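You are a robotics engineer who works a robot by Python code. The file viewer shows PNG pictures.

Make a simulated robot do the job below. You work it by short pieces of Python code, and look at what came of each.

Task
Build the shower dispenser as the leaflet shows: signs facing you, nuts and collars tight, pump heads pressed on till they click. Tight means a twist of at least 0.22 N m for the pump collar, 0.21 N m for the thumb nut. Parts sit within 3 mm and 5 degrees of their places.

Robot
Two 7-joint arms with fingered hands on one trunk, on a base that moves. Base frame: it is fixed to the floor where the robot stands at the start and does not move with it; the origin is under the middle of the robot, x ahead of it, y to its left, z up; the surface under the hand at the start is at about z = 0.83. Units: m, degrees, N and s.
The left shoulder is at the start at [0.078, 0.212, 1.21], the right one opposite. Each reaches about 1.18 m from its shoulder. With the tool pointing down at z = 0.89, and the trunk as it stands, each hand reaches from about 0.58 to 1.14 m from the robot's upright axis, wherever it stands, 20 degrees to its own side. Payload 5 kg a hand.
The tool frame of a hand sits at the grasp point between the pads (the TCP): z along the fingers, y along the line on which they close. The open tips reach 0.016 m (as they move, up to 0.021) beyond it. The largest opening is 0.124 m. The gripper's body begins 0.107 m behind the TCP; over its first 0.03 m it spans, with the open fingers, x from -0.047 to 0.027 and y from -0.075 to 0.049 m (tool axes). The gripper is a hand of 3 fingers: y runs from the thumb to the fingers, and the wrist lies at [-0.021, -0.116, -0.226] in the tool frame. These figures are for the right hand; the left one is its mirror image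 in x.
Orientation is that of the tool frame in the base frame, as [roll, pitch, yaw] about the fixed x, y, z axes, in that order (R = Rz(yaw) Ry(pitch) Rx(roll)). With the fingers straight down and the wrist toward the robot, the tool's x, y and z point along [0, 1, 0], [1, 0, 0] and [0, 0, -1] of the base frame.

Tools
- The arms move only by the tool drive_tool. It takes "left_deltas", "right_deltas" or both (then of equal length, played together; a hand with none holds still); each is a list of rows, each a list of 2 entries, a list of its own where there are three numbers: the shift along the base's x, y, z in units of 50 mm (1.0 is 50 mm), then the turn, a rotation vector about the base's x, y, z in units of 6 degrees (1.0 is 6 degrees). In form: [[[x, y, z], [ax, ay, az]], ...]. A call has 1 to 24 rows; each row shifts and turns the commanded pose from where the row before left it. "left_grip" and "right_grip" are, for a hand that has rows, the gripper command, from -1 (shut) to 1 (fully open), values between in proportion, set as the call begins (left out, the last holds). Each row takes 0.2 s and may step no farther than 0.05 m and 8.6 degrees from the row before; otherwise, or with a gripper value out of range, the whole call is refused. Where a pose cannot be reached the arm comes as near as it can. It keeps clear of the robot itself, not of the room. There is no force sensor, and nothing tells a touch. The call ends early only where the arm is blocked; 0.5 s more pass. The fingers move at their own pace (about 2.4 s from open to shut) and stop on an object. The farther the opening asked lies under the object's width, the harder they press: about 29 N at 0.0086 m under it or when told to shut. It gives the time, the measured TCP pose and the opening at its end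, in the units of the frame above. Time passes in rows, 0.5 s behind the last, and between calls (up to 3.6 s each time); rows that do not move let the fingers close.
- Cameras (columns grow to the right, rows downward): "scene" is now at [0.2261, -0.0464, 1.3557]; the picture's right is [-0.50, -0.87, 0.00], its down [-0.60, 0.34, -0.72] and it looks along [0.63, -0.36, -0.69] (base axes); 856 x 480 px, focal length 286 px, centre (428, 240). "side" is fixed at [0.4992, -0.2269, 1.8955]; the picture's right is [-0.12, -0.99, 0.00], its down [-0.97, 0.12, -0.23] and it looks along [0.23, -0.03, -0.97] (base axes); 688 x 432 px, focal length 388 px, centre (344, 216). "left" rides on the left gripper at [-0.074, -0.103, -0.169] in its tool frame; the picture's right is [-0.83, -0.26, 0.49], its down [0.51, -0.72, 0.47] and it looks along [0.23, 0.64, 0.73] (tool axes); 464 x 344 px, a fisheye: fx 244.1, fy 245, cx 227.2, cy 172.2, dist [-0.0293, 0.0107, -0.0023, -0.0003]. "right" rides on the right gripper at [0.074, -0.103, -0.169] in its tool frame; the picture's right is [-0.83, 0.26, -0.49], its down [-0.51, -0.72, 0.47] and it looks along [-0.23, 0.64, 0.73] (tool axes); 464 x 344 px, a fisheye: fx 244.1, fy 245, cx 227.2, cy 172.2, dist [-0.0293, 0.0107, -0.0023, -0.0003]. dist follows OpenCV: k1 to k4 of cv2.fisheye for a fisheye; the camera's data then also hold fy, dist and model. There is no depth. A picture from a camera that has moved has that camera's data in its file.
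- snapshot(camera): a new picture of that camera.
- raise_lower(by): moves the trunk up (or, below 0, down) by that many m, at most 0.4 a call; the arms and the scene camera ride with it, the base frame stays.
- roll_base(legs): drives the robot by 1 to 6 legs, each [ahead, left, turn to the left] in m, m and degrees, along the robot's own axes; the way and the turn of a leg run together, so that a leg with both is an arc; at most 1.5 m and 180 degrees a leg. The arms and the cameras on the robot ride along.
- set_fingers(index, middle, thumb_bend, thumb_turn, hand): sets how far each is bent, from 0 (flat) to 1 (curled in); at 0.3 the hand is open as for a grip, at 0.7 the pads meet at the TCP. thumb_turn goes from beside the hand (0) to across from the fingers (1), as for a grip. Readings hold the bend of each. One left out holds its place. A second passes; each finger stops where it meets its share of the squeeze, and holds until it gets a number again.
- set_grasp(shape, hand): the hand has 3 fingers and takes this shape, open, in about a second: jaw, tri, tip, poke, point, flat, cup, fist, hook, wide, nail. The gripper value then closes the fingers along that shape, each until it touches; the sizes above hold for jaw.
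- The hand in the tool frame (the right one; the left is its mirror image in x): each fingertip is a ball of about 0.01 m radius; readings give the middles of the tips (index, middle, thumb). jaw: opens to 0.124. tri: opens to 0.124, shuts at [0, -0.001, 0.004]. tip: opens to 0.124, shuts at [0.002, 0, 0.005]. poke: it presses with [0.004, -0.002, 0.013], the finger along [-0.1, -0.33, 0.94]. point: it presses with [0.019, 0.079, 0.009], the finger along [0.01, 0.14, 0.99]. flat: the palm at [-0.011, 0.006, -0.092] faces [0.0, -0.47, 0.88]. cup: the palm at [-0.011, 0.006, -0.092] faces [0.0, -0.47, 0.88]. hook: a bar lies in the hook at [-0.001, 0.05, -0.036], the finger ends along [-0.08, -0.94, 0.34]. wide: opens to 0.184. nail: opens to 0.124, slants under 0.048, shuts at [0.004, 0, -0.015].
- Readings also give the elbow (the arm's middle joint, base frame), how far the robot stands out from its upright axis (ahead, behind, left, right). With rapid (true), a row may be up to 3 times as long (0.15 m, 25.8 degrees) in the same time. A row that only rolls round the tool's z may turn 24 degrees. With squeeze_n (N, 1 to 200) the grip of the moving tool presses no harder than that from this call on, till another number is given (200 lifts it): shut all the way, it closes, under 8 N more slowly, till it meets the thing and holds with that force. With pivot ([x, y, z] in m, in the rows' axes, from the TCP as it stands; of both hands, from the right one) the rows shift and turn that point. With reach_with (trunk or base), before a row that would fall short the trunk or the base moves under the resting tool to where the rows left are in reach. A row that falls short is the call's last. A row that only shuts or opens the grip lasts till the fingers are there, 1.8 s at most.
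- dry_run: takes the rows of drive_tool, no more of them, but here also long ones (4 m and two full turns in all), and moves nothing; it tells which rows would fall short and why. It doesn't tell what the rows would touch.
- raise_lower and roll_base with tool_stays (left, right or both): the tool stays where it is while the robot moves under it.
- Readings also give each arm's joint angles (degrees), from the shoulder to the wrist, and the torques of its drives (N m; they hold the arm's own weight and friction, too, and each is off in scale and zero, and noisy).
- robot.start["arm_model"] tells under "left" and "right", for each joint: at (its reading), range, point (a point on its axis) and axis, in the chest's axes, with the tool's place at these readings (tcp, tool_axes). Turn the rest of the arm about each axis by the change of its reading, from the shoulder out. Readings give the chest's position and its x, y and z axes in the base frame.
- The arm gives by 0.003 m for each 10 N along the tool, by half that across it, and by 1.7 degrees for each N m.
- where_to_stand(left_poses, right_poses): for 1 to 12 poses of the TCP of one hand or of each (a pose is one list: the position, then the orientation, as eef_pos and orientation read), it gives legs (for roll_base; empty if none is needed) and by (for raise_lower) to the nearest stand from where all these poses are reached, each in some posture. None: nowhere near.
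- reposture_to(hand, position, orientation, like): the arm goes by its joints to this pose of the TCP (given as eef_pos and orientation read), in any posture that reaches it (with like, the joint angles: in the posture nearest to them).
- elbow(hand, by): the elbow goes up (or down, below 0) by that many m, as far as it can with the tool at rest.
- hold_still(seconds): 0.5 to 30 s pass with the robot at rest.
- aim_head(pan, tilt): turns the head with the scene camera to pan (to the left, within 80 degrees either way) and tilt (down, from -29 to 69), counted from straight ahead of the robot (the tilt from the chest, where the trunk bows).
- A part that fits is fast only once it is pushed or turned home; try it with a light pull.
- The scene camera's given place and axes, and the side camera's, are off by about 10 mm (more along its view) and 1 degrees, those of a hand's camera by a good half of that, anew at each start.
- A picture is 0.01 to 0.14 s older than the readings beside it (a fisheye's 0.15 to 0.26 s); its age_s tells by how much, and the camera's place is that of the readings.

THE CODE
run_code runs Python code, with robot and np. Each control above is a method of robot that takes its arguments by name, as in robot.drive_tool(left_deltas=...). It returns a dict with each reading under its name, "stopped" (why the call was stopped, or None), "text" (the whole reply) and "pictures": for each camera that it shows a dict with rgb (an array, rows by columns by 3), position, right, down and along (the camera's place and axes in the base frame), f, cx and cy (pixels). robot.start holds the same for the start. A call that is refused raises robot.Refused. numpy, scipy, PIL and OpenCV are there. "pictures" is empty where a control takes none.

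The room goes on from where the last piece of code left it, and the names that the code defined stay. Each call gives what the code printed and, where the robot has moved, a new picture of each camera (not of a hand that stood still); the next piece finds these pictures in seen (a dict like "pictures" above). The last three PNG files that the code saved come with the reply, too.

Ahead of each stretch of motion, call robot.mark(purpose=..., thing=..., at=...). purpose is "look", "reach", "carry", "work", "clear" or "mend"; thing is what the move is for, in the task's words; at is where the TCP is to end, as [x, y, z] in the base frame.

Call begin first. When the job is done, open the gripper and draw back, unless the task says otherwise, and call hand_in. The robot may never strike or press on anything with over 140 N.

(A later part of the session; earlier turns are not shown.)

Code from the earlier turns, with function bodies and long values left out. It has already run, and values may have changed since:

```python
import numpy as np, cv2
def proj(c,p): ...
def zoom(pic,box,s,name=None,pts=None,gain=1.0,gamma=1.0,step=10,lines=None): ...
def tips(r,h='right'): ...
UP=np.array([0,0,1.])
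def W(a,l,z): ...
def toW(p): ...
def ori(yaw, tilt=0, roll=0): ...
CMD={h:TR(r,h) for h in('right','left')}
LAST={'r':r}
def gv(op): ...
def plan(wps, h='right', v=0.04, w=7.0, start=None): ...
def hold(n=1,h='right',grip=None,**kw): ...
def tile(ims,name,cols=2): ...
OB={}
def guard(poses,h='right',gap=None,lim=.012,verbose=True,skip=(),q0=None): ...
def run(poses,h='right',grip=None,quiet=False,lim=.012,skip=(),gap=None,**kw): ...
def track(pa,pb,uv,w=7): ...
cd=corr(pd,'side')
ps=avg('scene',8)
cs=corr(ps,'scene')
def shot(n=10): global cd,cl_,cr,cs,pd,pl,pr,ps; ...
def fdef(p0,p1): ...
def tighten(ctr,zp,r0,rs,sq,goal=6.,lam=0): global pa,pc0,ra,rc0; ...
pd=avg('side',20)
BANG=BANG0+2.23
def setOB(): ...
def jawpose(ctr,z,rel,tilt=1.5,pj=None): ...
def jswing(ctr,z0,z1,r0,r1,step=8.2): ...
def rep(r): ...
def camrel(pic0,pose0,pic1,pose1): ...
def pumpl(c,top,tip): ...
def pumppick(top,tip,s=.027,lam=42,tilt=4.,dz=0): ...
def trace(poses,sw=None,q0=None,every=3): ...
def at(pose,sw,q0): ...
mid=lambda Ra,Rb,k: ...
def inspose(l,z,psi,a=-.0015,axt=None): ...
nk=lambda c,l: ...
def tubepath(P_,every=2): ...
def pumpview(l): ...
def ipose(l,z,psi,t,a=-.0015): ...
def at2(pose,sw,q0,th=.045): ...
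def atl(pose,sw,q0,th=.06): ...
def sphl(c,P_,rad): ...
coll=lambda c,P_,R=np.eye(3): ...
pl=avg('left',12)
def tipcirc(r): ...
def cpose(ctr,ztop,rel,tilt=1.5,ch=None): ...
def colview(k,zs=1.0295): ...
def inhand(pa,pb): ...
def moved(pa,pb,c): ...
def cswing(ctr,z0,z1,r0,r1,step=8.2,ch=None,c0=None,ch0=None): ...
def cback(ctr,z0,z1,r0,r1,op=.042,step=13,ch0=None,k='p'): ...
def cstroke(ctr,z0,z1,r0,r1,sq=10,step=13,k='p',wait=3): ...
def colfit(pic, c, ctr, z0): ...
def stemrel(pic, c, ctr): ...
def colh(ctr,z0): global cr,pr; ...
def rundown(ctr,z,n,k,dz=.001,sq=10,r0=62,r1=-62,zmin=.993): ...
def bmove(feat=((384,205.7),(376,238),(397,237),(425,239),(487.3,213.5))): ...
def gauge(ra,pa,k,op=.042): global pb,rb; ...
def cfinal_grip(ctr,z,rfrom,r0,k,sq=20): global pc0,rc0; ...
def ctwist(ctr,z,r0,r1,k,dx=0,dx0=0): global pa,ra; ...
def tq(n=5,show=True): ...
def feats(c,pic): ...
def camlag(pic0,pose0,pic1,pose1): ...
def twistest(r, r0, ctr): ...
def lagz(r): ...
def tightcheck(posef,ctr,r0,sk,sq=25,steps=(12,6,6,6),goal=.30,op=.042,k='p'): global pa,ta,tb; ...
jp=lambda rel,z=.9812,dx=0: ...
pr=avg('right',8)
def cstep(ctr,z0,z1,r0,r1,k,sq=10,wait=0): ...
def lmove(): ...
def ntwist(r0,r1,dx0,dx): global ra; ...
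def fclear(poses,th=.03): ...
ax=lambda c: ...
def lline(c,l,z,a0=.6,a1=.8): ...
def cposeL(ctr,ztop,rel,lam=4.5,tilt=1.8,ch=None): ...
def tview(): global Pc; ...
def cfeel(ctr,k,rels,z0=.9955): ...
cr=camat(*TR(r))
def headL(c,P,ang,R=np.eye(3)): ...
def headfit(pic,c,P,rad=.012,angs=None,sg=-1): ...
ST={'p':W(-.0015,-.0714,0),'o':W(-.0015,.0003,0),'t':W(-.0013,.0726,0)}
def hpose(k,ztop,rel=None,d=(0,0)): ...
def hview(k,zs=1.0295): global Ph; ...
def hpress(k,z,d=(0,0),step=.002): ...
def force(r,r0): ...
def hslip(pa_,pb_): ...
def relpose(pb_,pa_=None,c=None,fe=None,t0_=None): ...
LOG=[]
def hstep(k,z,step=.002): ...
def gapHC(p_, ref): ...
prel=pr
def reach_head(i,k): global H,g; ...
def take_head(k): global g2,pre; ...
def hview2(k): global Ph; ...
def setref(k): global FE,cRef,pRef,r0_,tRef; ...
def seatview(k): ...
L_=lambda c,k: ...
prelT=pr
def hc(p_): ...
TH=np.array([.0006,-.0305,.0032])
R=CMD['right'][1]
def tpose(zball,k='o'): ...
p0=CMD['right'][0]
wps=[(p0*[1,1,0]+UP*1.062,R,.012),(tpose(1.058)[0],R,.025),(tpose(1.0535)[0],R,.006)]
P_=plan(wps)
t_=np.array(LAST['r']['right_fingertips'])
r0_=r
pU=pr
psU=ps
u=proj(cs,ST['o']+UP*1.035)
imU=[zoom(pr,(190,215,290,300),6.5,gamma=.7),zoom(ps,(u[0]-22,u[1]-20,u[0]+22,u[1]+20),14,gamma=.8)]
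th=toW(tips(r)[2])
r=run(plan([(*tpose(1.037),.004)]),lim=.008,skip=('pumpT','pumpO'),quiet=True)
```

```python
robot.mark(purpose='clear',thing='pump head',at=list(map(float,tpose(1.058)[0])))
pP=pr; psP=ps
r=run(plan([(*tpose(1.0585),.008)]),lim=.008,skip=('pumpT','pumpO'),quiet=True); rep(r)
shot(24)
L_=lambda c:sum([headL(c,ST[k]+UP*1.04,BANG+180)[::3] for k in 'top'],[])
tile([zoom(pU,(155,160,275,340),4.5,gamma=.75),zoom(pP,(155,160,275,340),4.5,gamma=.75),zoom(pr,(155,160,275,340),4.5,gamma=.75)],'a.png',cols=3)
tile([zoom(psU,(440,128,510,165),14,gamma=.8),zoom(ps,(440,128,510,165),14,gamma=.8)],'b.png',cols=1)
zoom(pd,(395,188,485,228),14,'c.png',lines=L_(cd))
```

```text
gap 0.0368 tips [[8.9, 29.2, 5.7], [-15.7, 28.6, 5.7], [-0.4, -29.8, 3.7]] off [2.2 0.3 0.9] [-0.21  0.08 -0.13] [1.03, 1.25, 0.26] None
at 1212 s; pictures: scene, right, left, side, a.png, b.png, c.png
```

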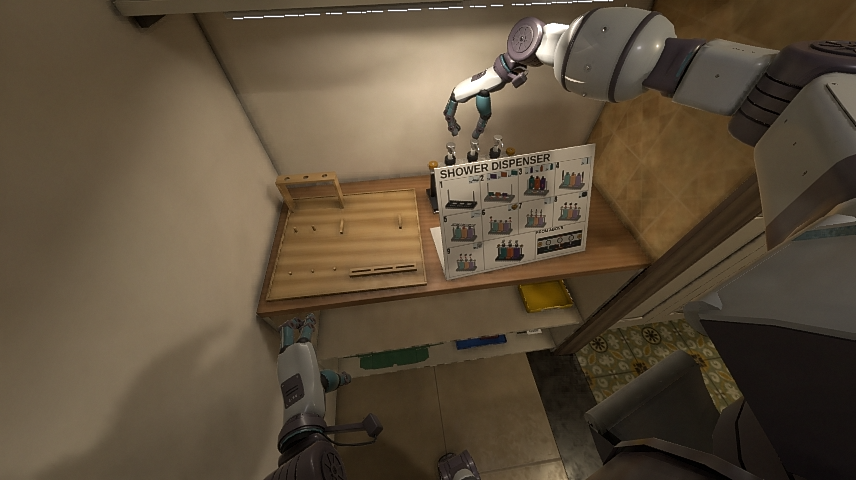

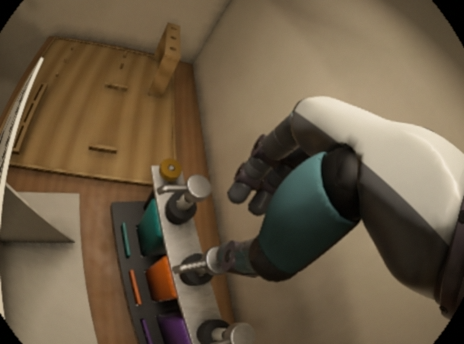

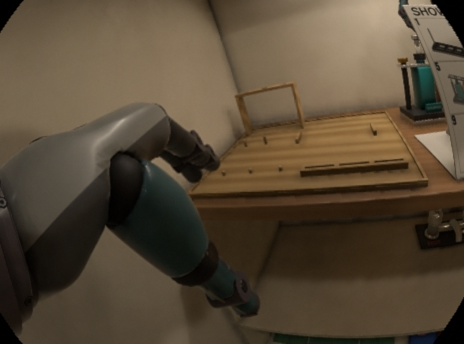

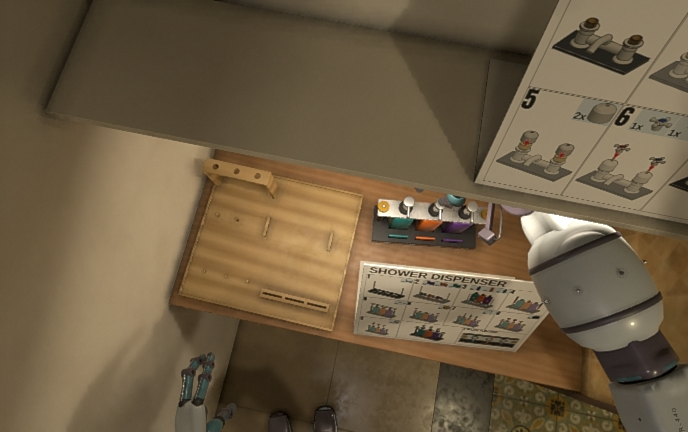

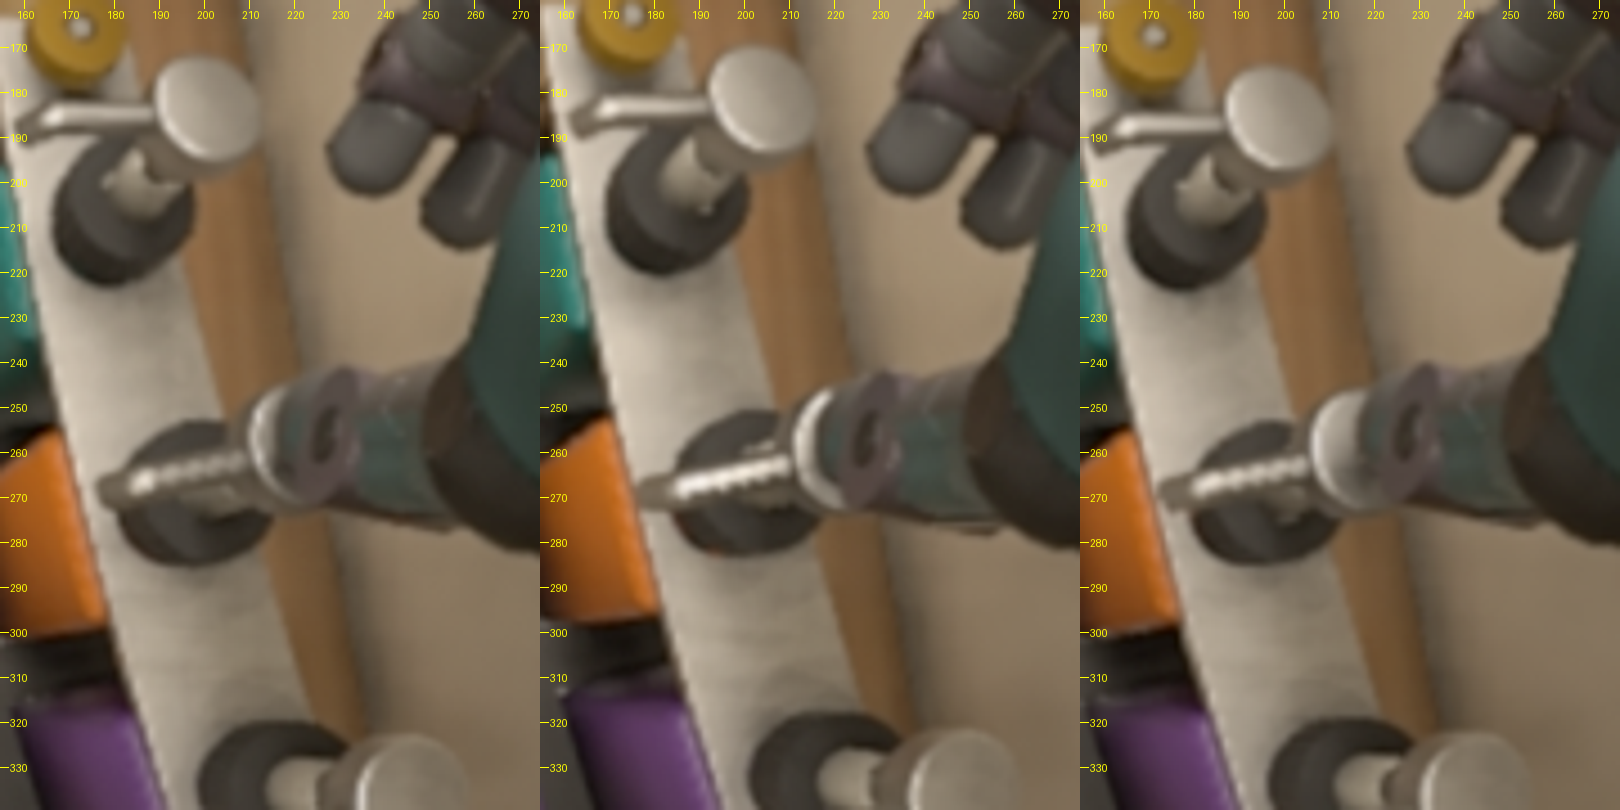

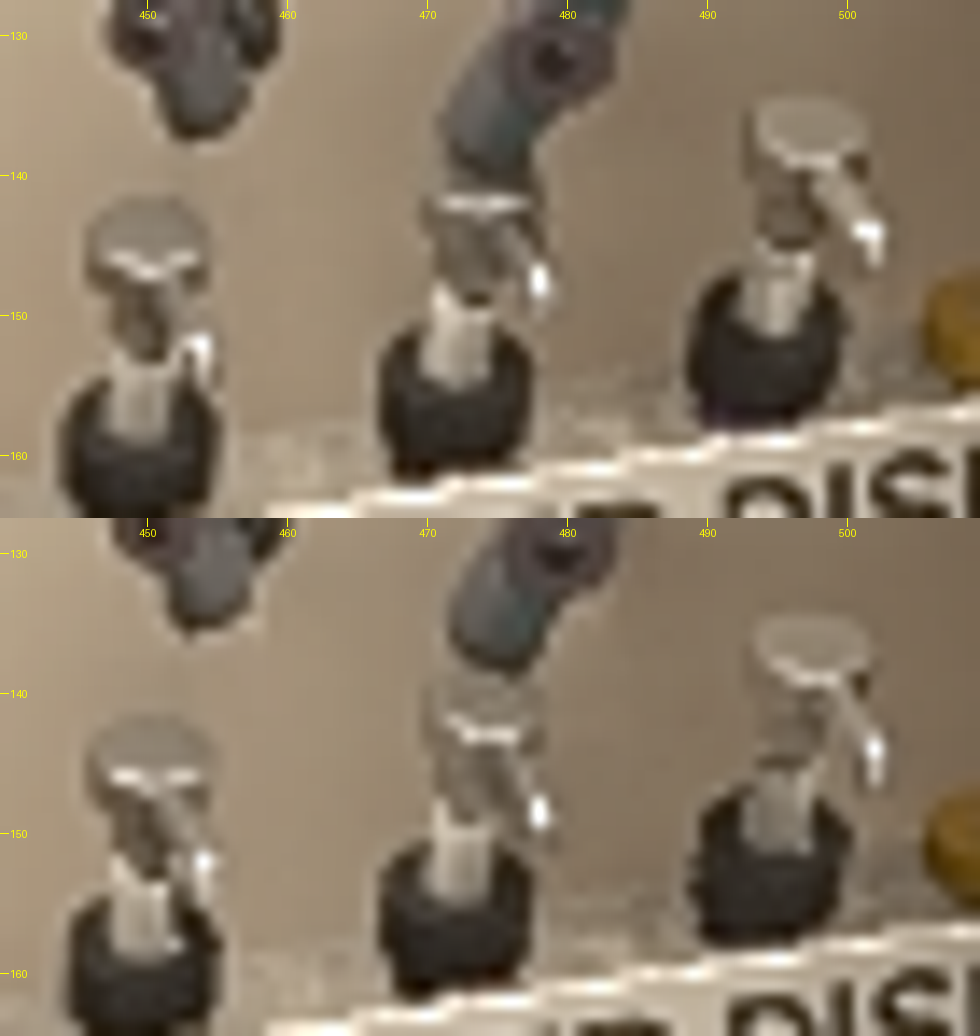

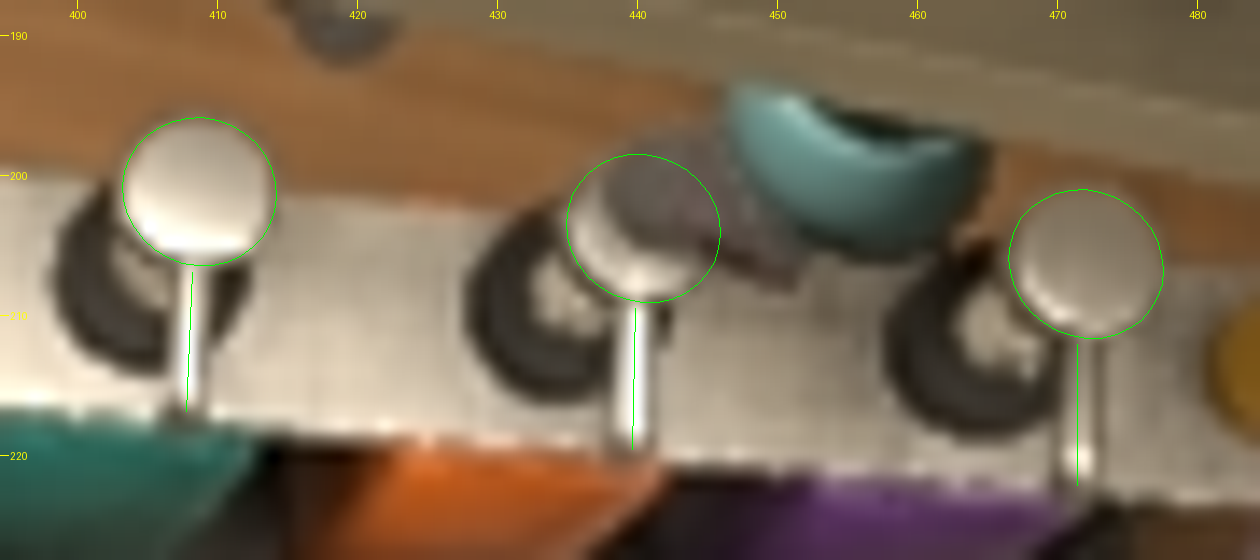

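```python
p0,R0=CMD['right']; end=np.array([.635,-.10,1.03]); RE=ori(5,1.5)
robot.mark(purpose='clear',thing='shower dispenser',at=list(map(float,end)))
wps=[(W(.005,.07,1.066),R0,.025),(W(-.008,.18,1.062),R0,.04),(np.array([.70,-.19,1.045]),mid(R0,RE,.5),.045),(end,RE,.035)]
P_=plan(wps); print(fclear(P_)); print([toW(p).round(3).tolist() for p,_ in P_])
print(guard(P_,skip=('pumpT','pumpO')))
r=run(P_,grip=1,lim=.008,skip=('pumpT','pumpO')); rep(r)
if r['right_finger_gap']<.118: r=hold(1,grip=1,quiet=True); rep(r)
shot(24)
L_=lambda c:sum([headL(c,ST[k]+UP*1.04,BANG+180)[::3] for k in 'top'],[])
tile([zoom(pd,(365,185,505,255),10,gamma=1.0),zoom(ps,(420,125,525,178),13.3,gamma=.85)],'a.png',cols=1)
zoom(pl,(385,10,464,135),8,'b.png',gamma=.7)
```

```text
{'pumpT': (0.015, 3), 'pumpO': (0.006, 0)}
[[0.014, 0.032, 1.063], [0.009, 0.052, 1.065], [0.004, 0.079, 1.065], [-0.0, 0.114, 1.064], [-0.005, 0.151, 1.063], [-0.015, 0.187, 1.06], [-0.035, 0.222, 1.055], [-0.057, 0.256, 1.049], [-0.08, 0.286, 1.044], [-0.104, 0.309, 1.04], [-0.127, 0.331, 1.035], [-0.148, 0.35, 1.031], [-0.156, 0.357, 1.03]]
guard n 13 q [90, 48, -95, 120, 41, -71, 77] err 0.0 {'shelf': (0.022, 0)}
True
guard n 13 q [90, 48, -95, 120, 41, -71, 77] err 0.0 {'shelf': (0.022, 0)}
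stopped: None | t 1216.0 | pos [0.6371, -0.0994, 1.0308] [178.2, -0.1, 94.8] gap 0.1237 bend [0.3, 0.3, 0.3, 0.97]
  q [88.4, 47.5, -93.5, 119.7, 40.6, -71.6, 76.6] elbow [0.3551, -0.5381, 1.3057] chest [-0.0089, -0.0001, 1.3761] pitch 8.7
  clear {} sw 90
  off cmd mm [2.1 0.6 0.8] deg [ 0.13 -0.29 -0.2 ]
gap 0.1237 tips [[8.9, 71.4, 4.2], [-16.4, 71.0, 5.4], [1.0, -71.3, 2.0]] off [2.1 0.6 0.8] [ 0.13 -0.29 -0.2 ] [-0.84, 0.83, 0.33] None
at 1216 s; pictures: scene, right, side, a.png, b.png
```

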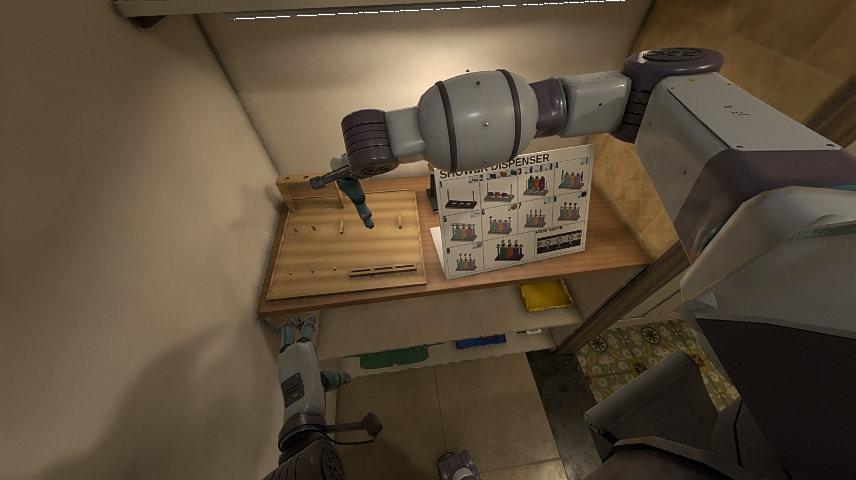

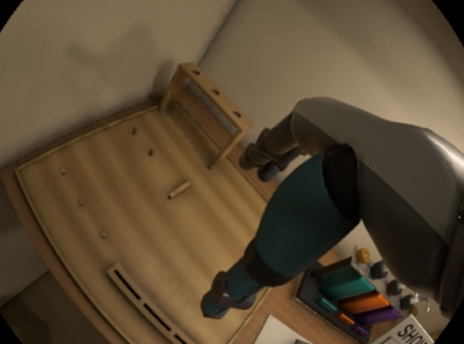

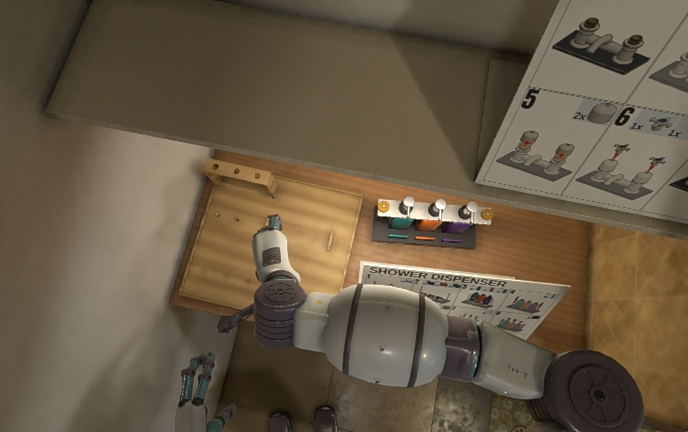

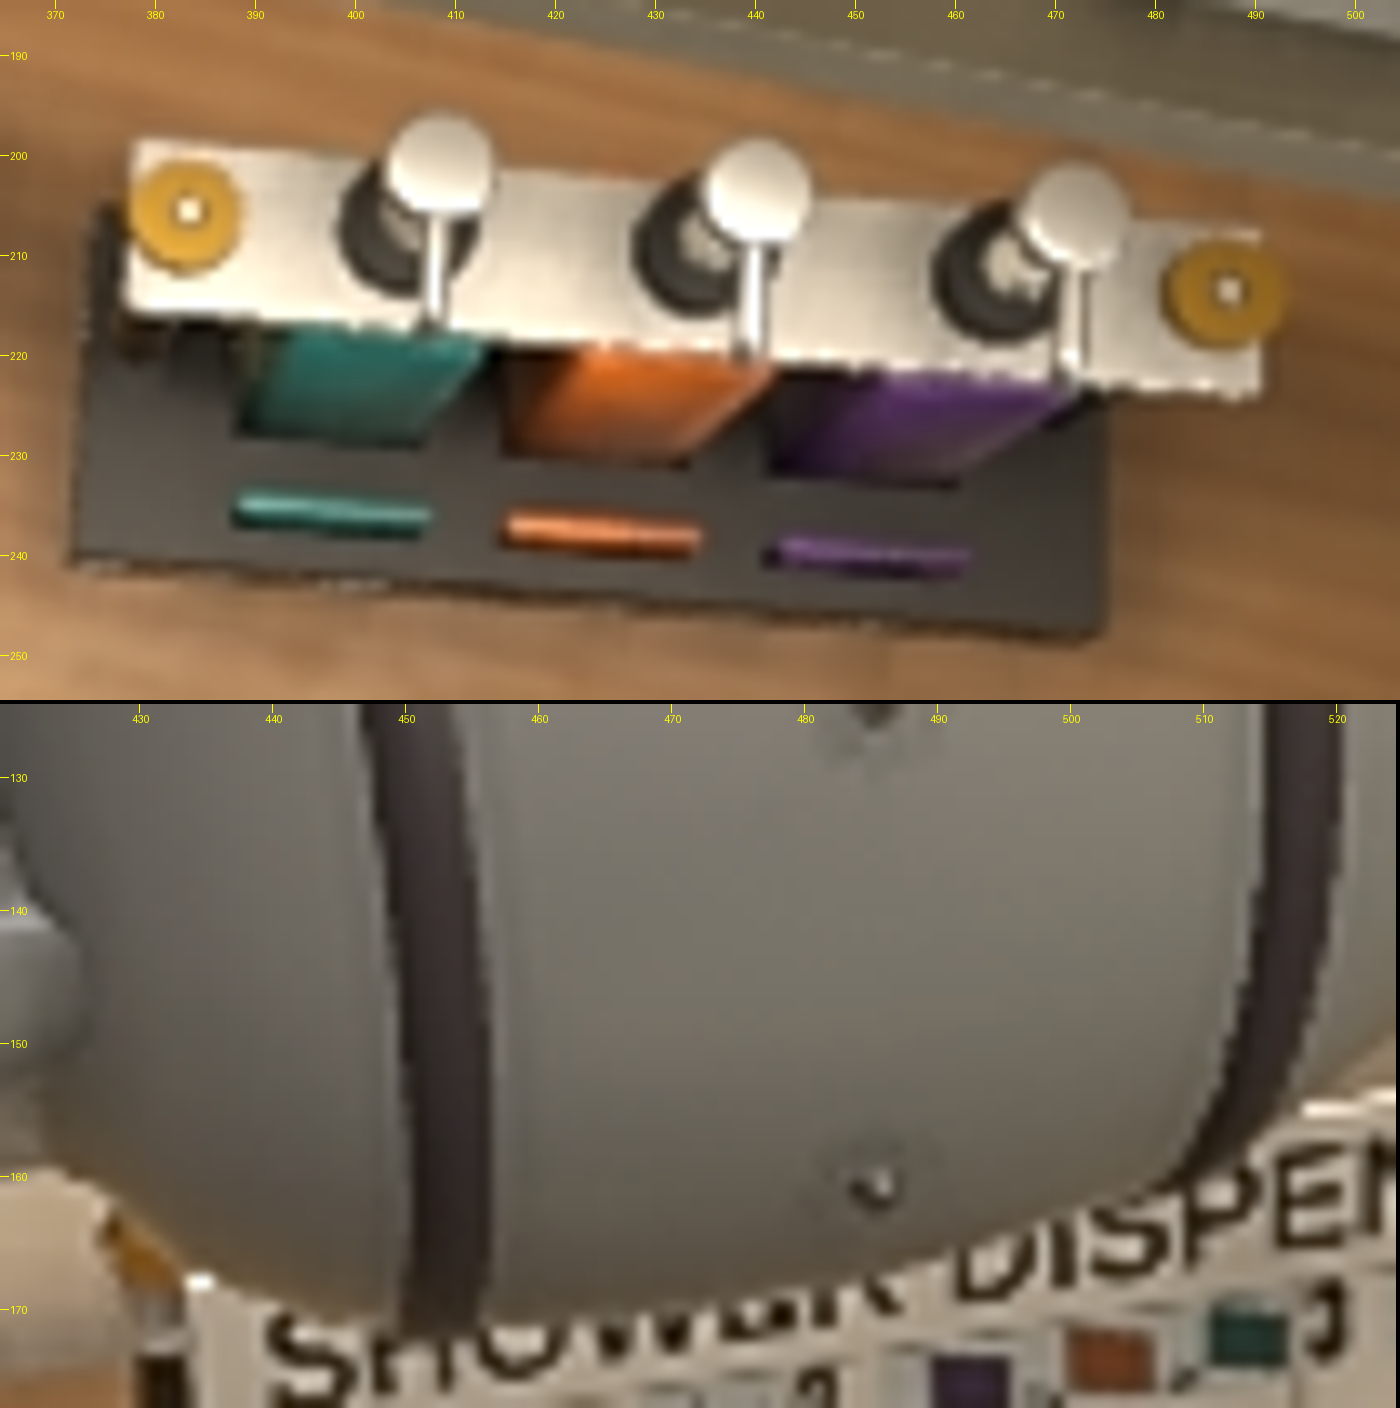

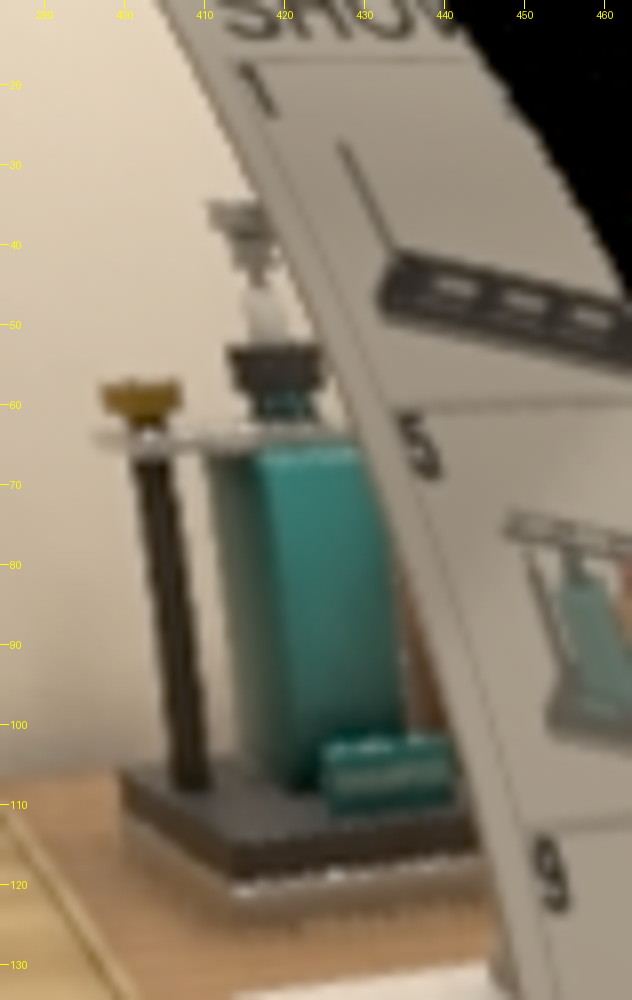

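Request:
hand_in()

```text
Handed in.
```

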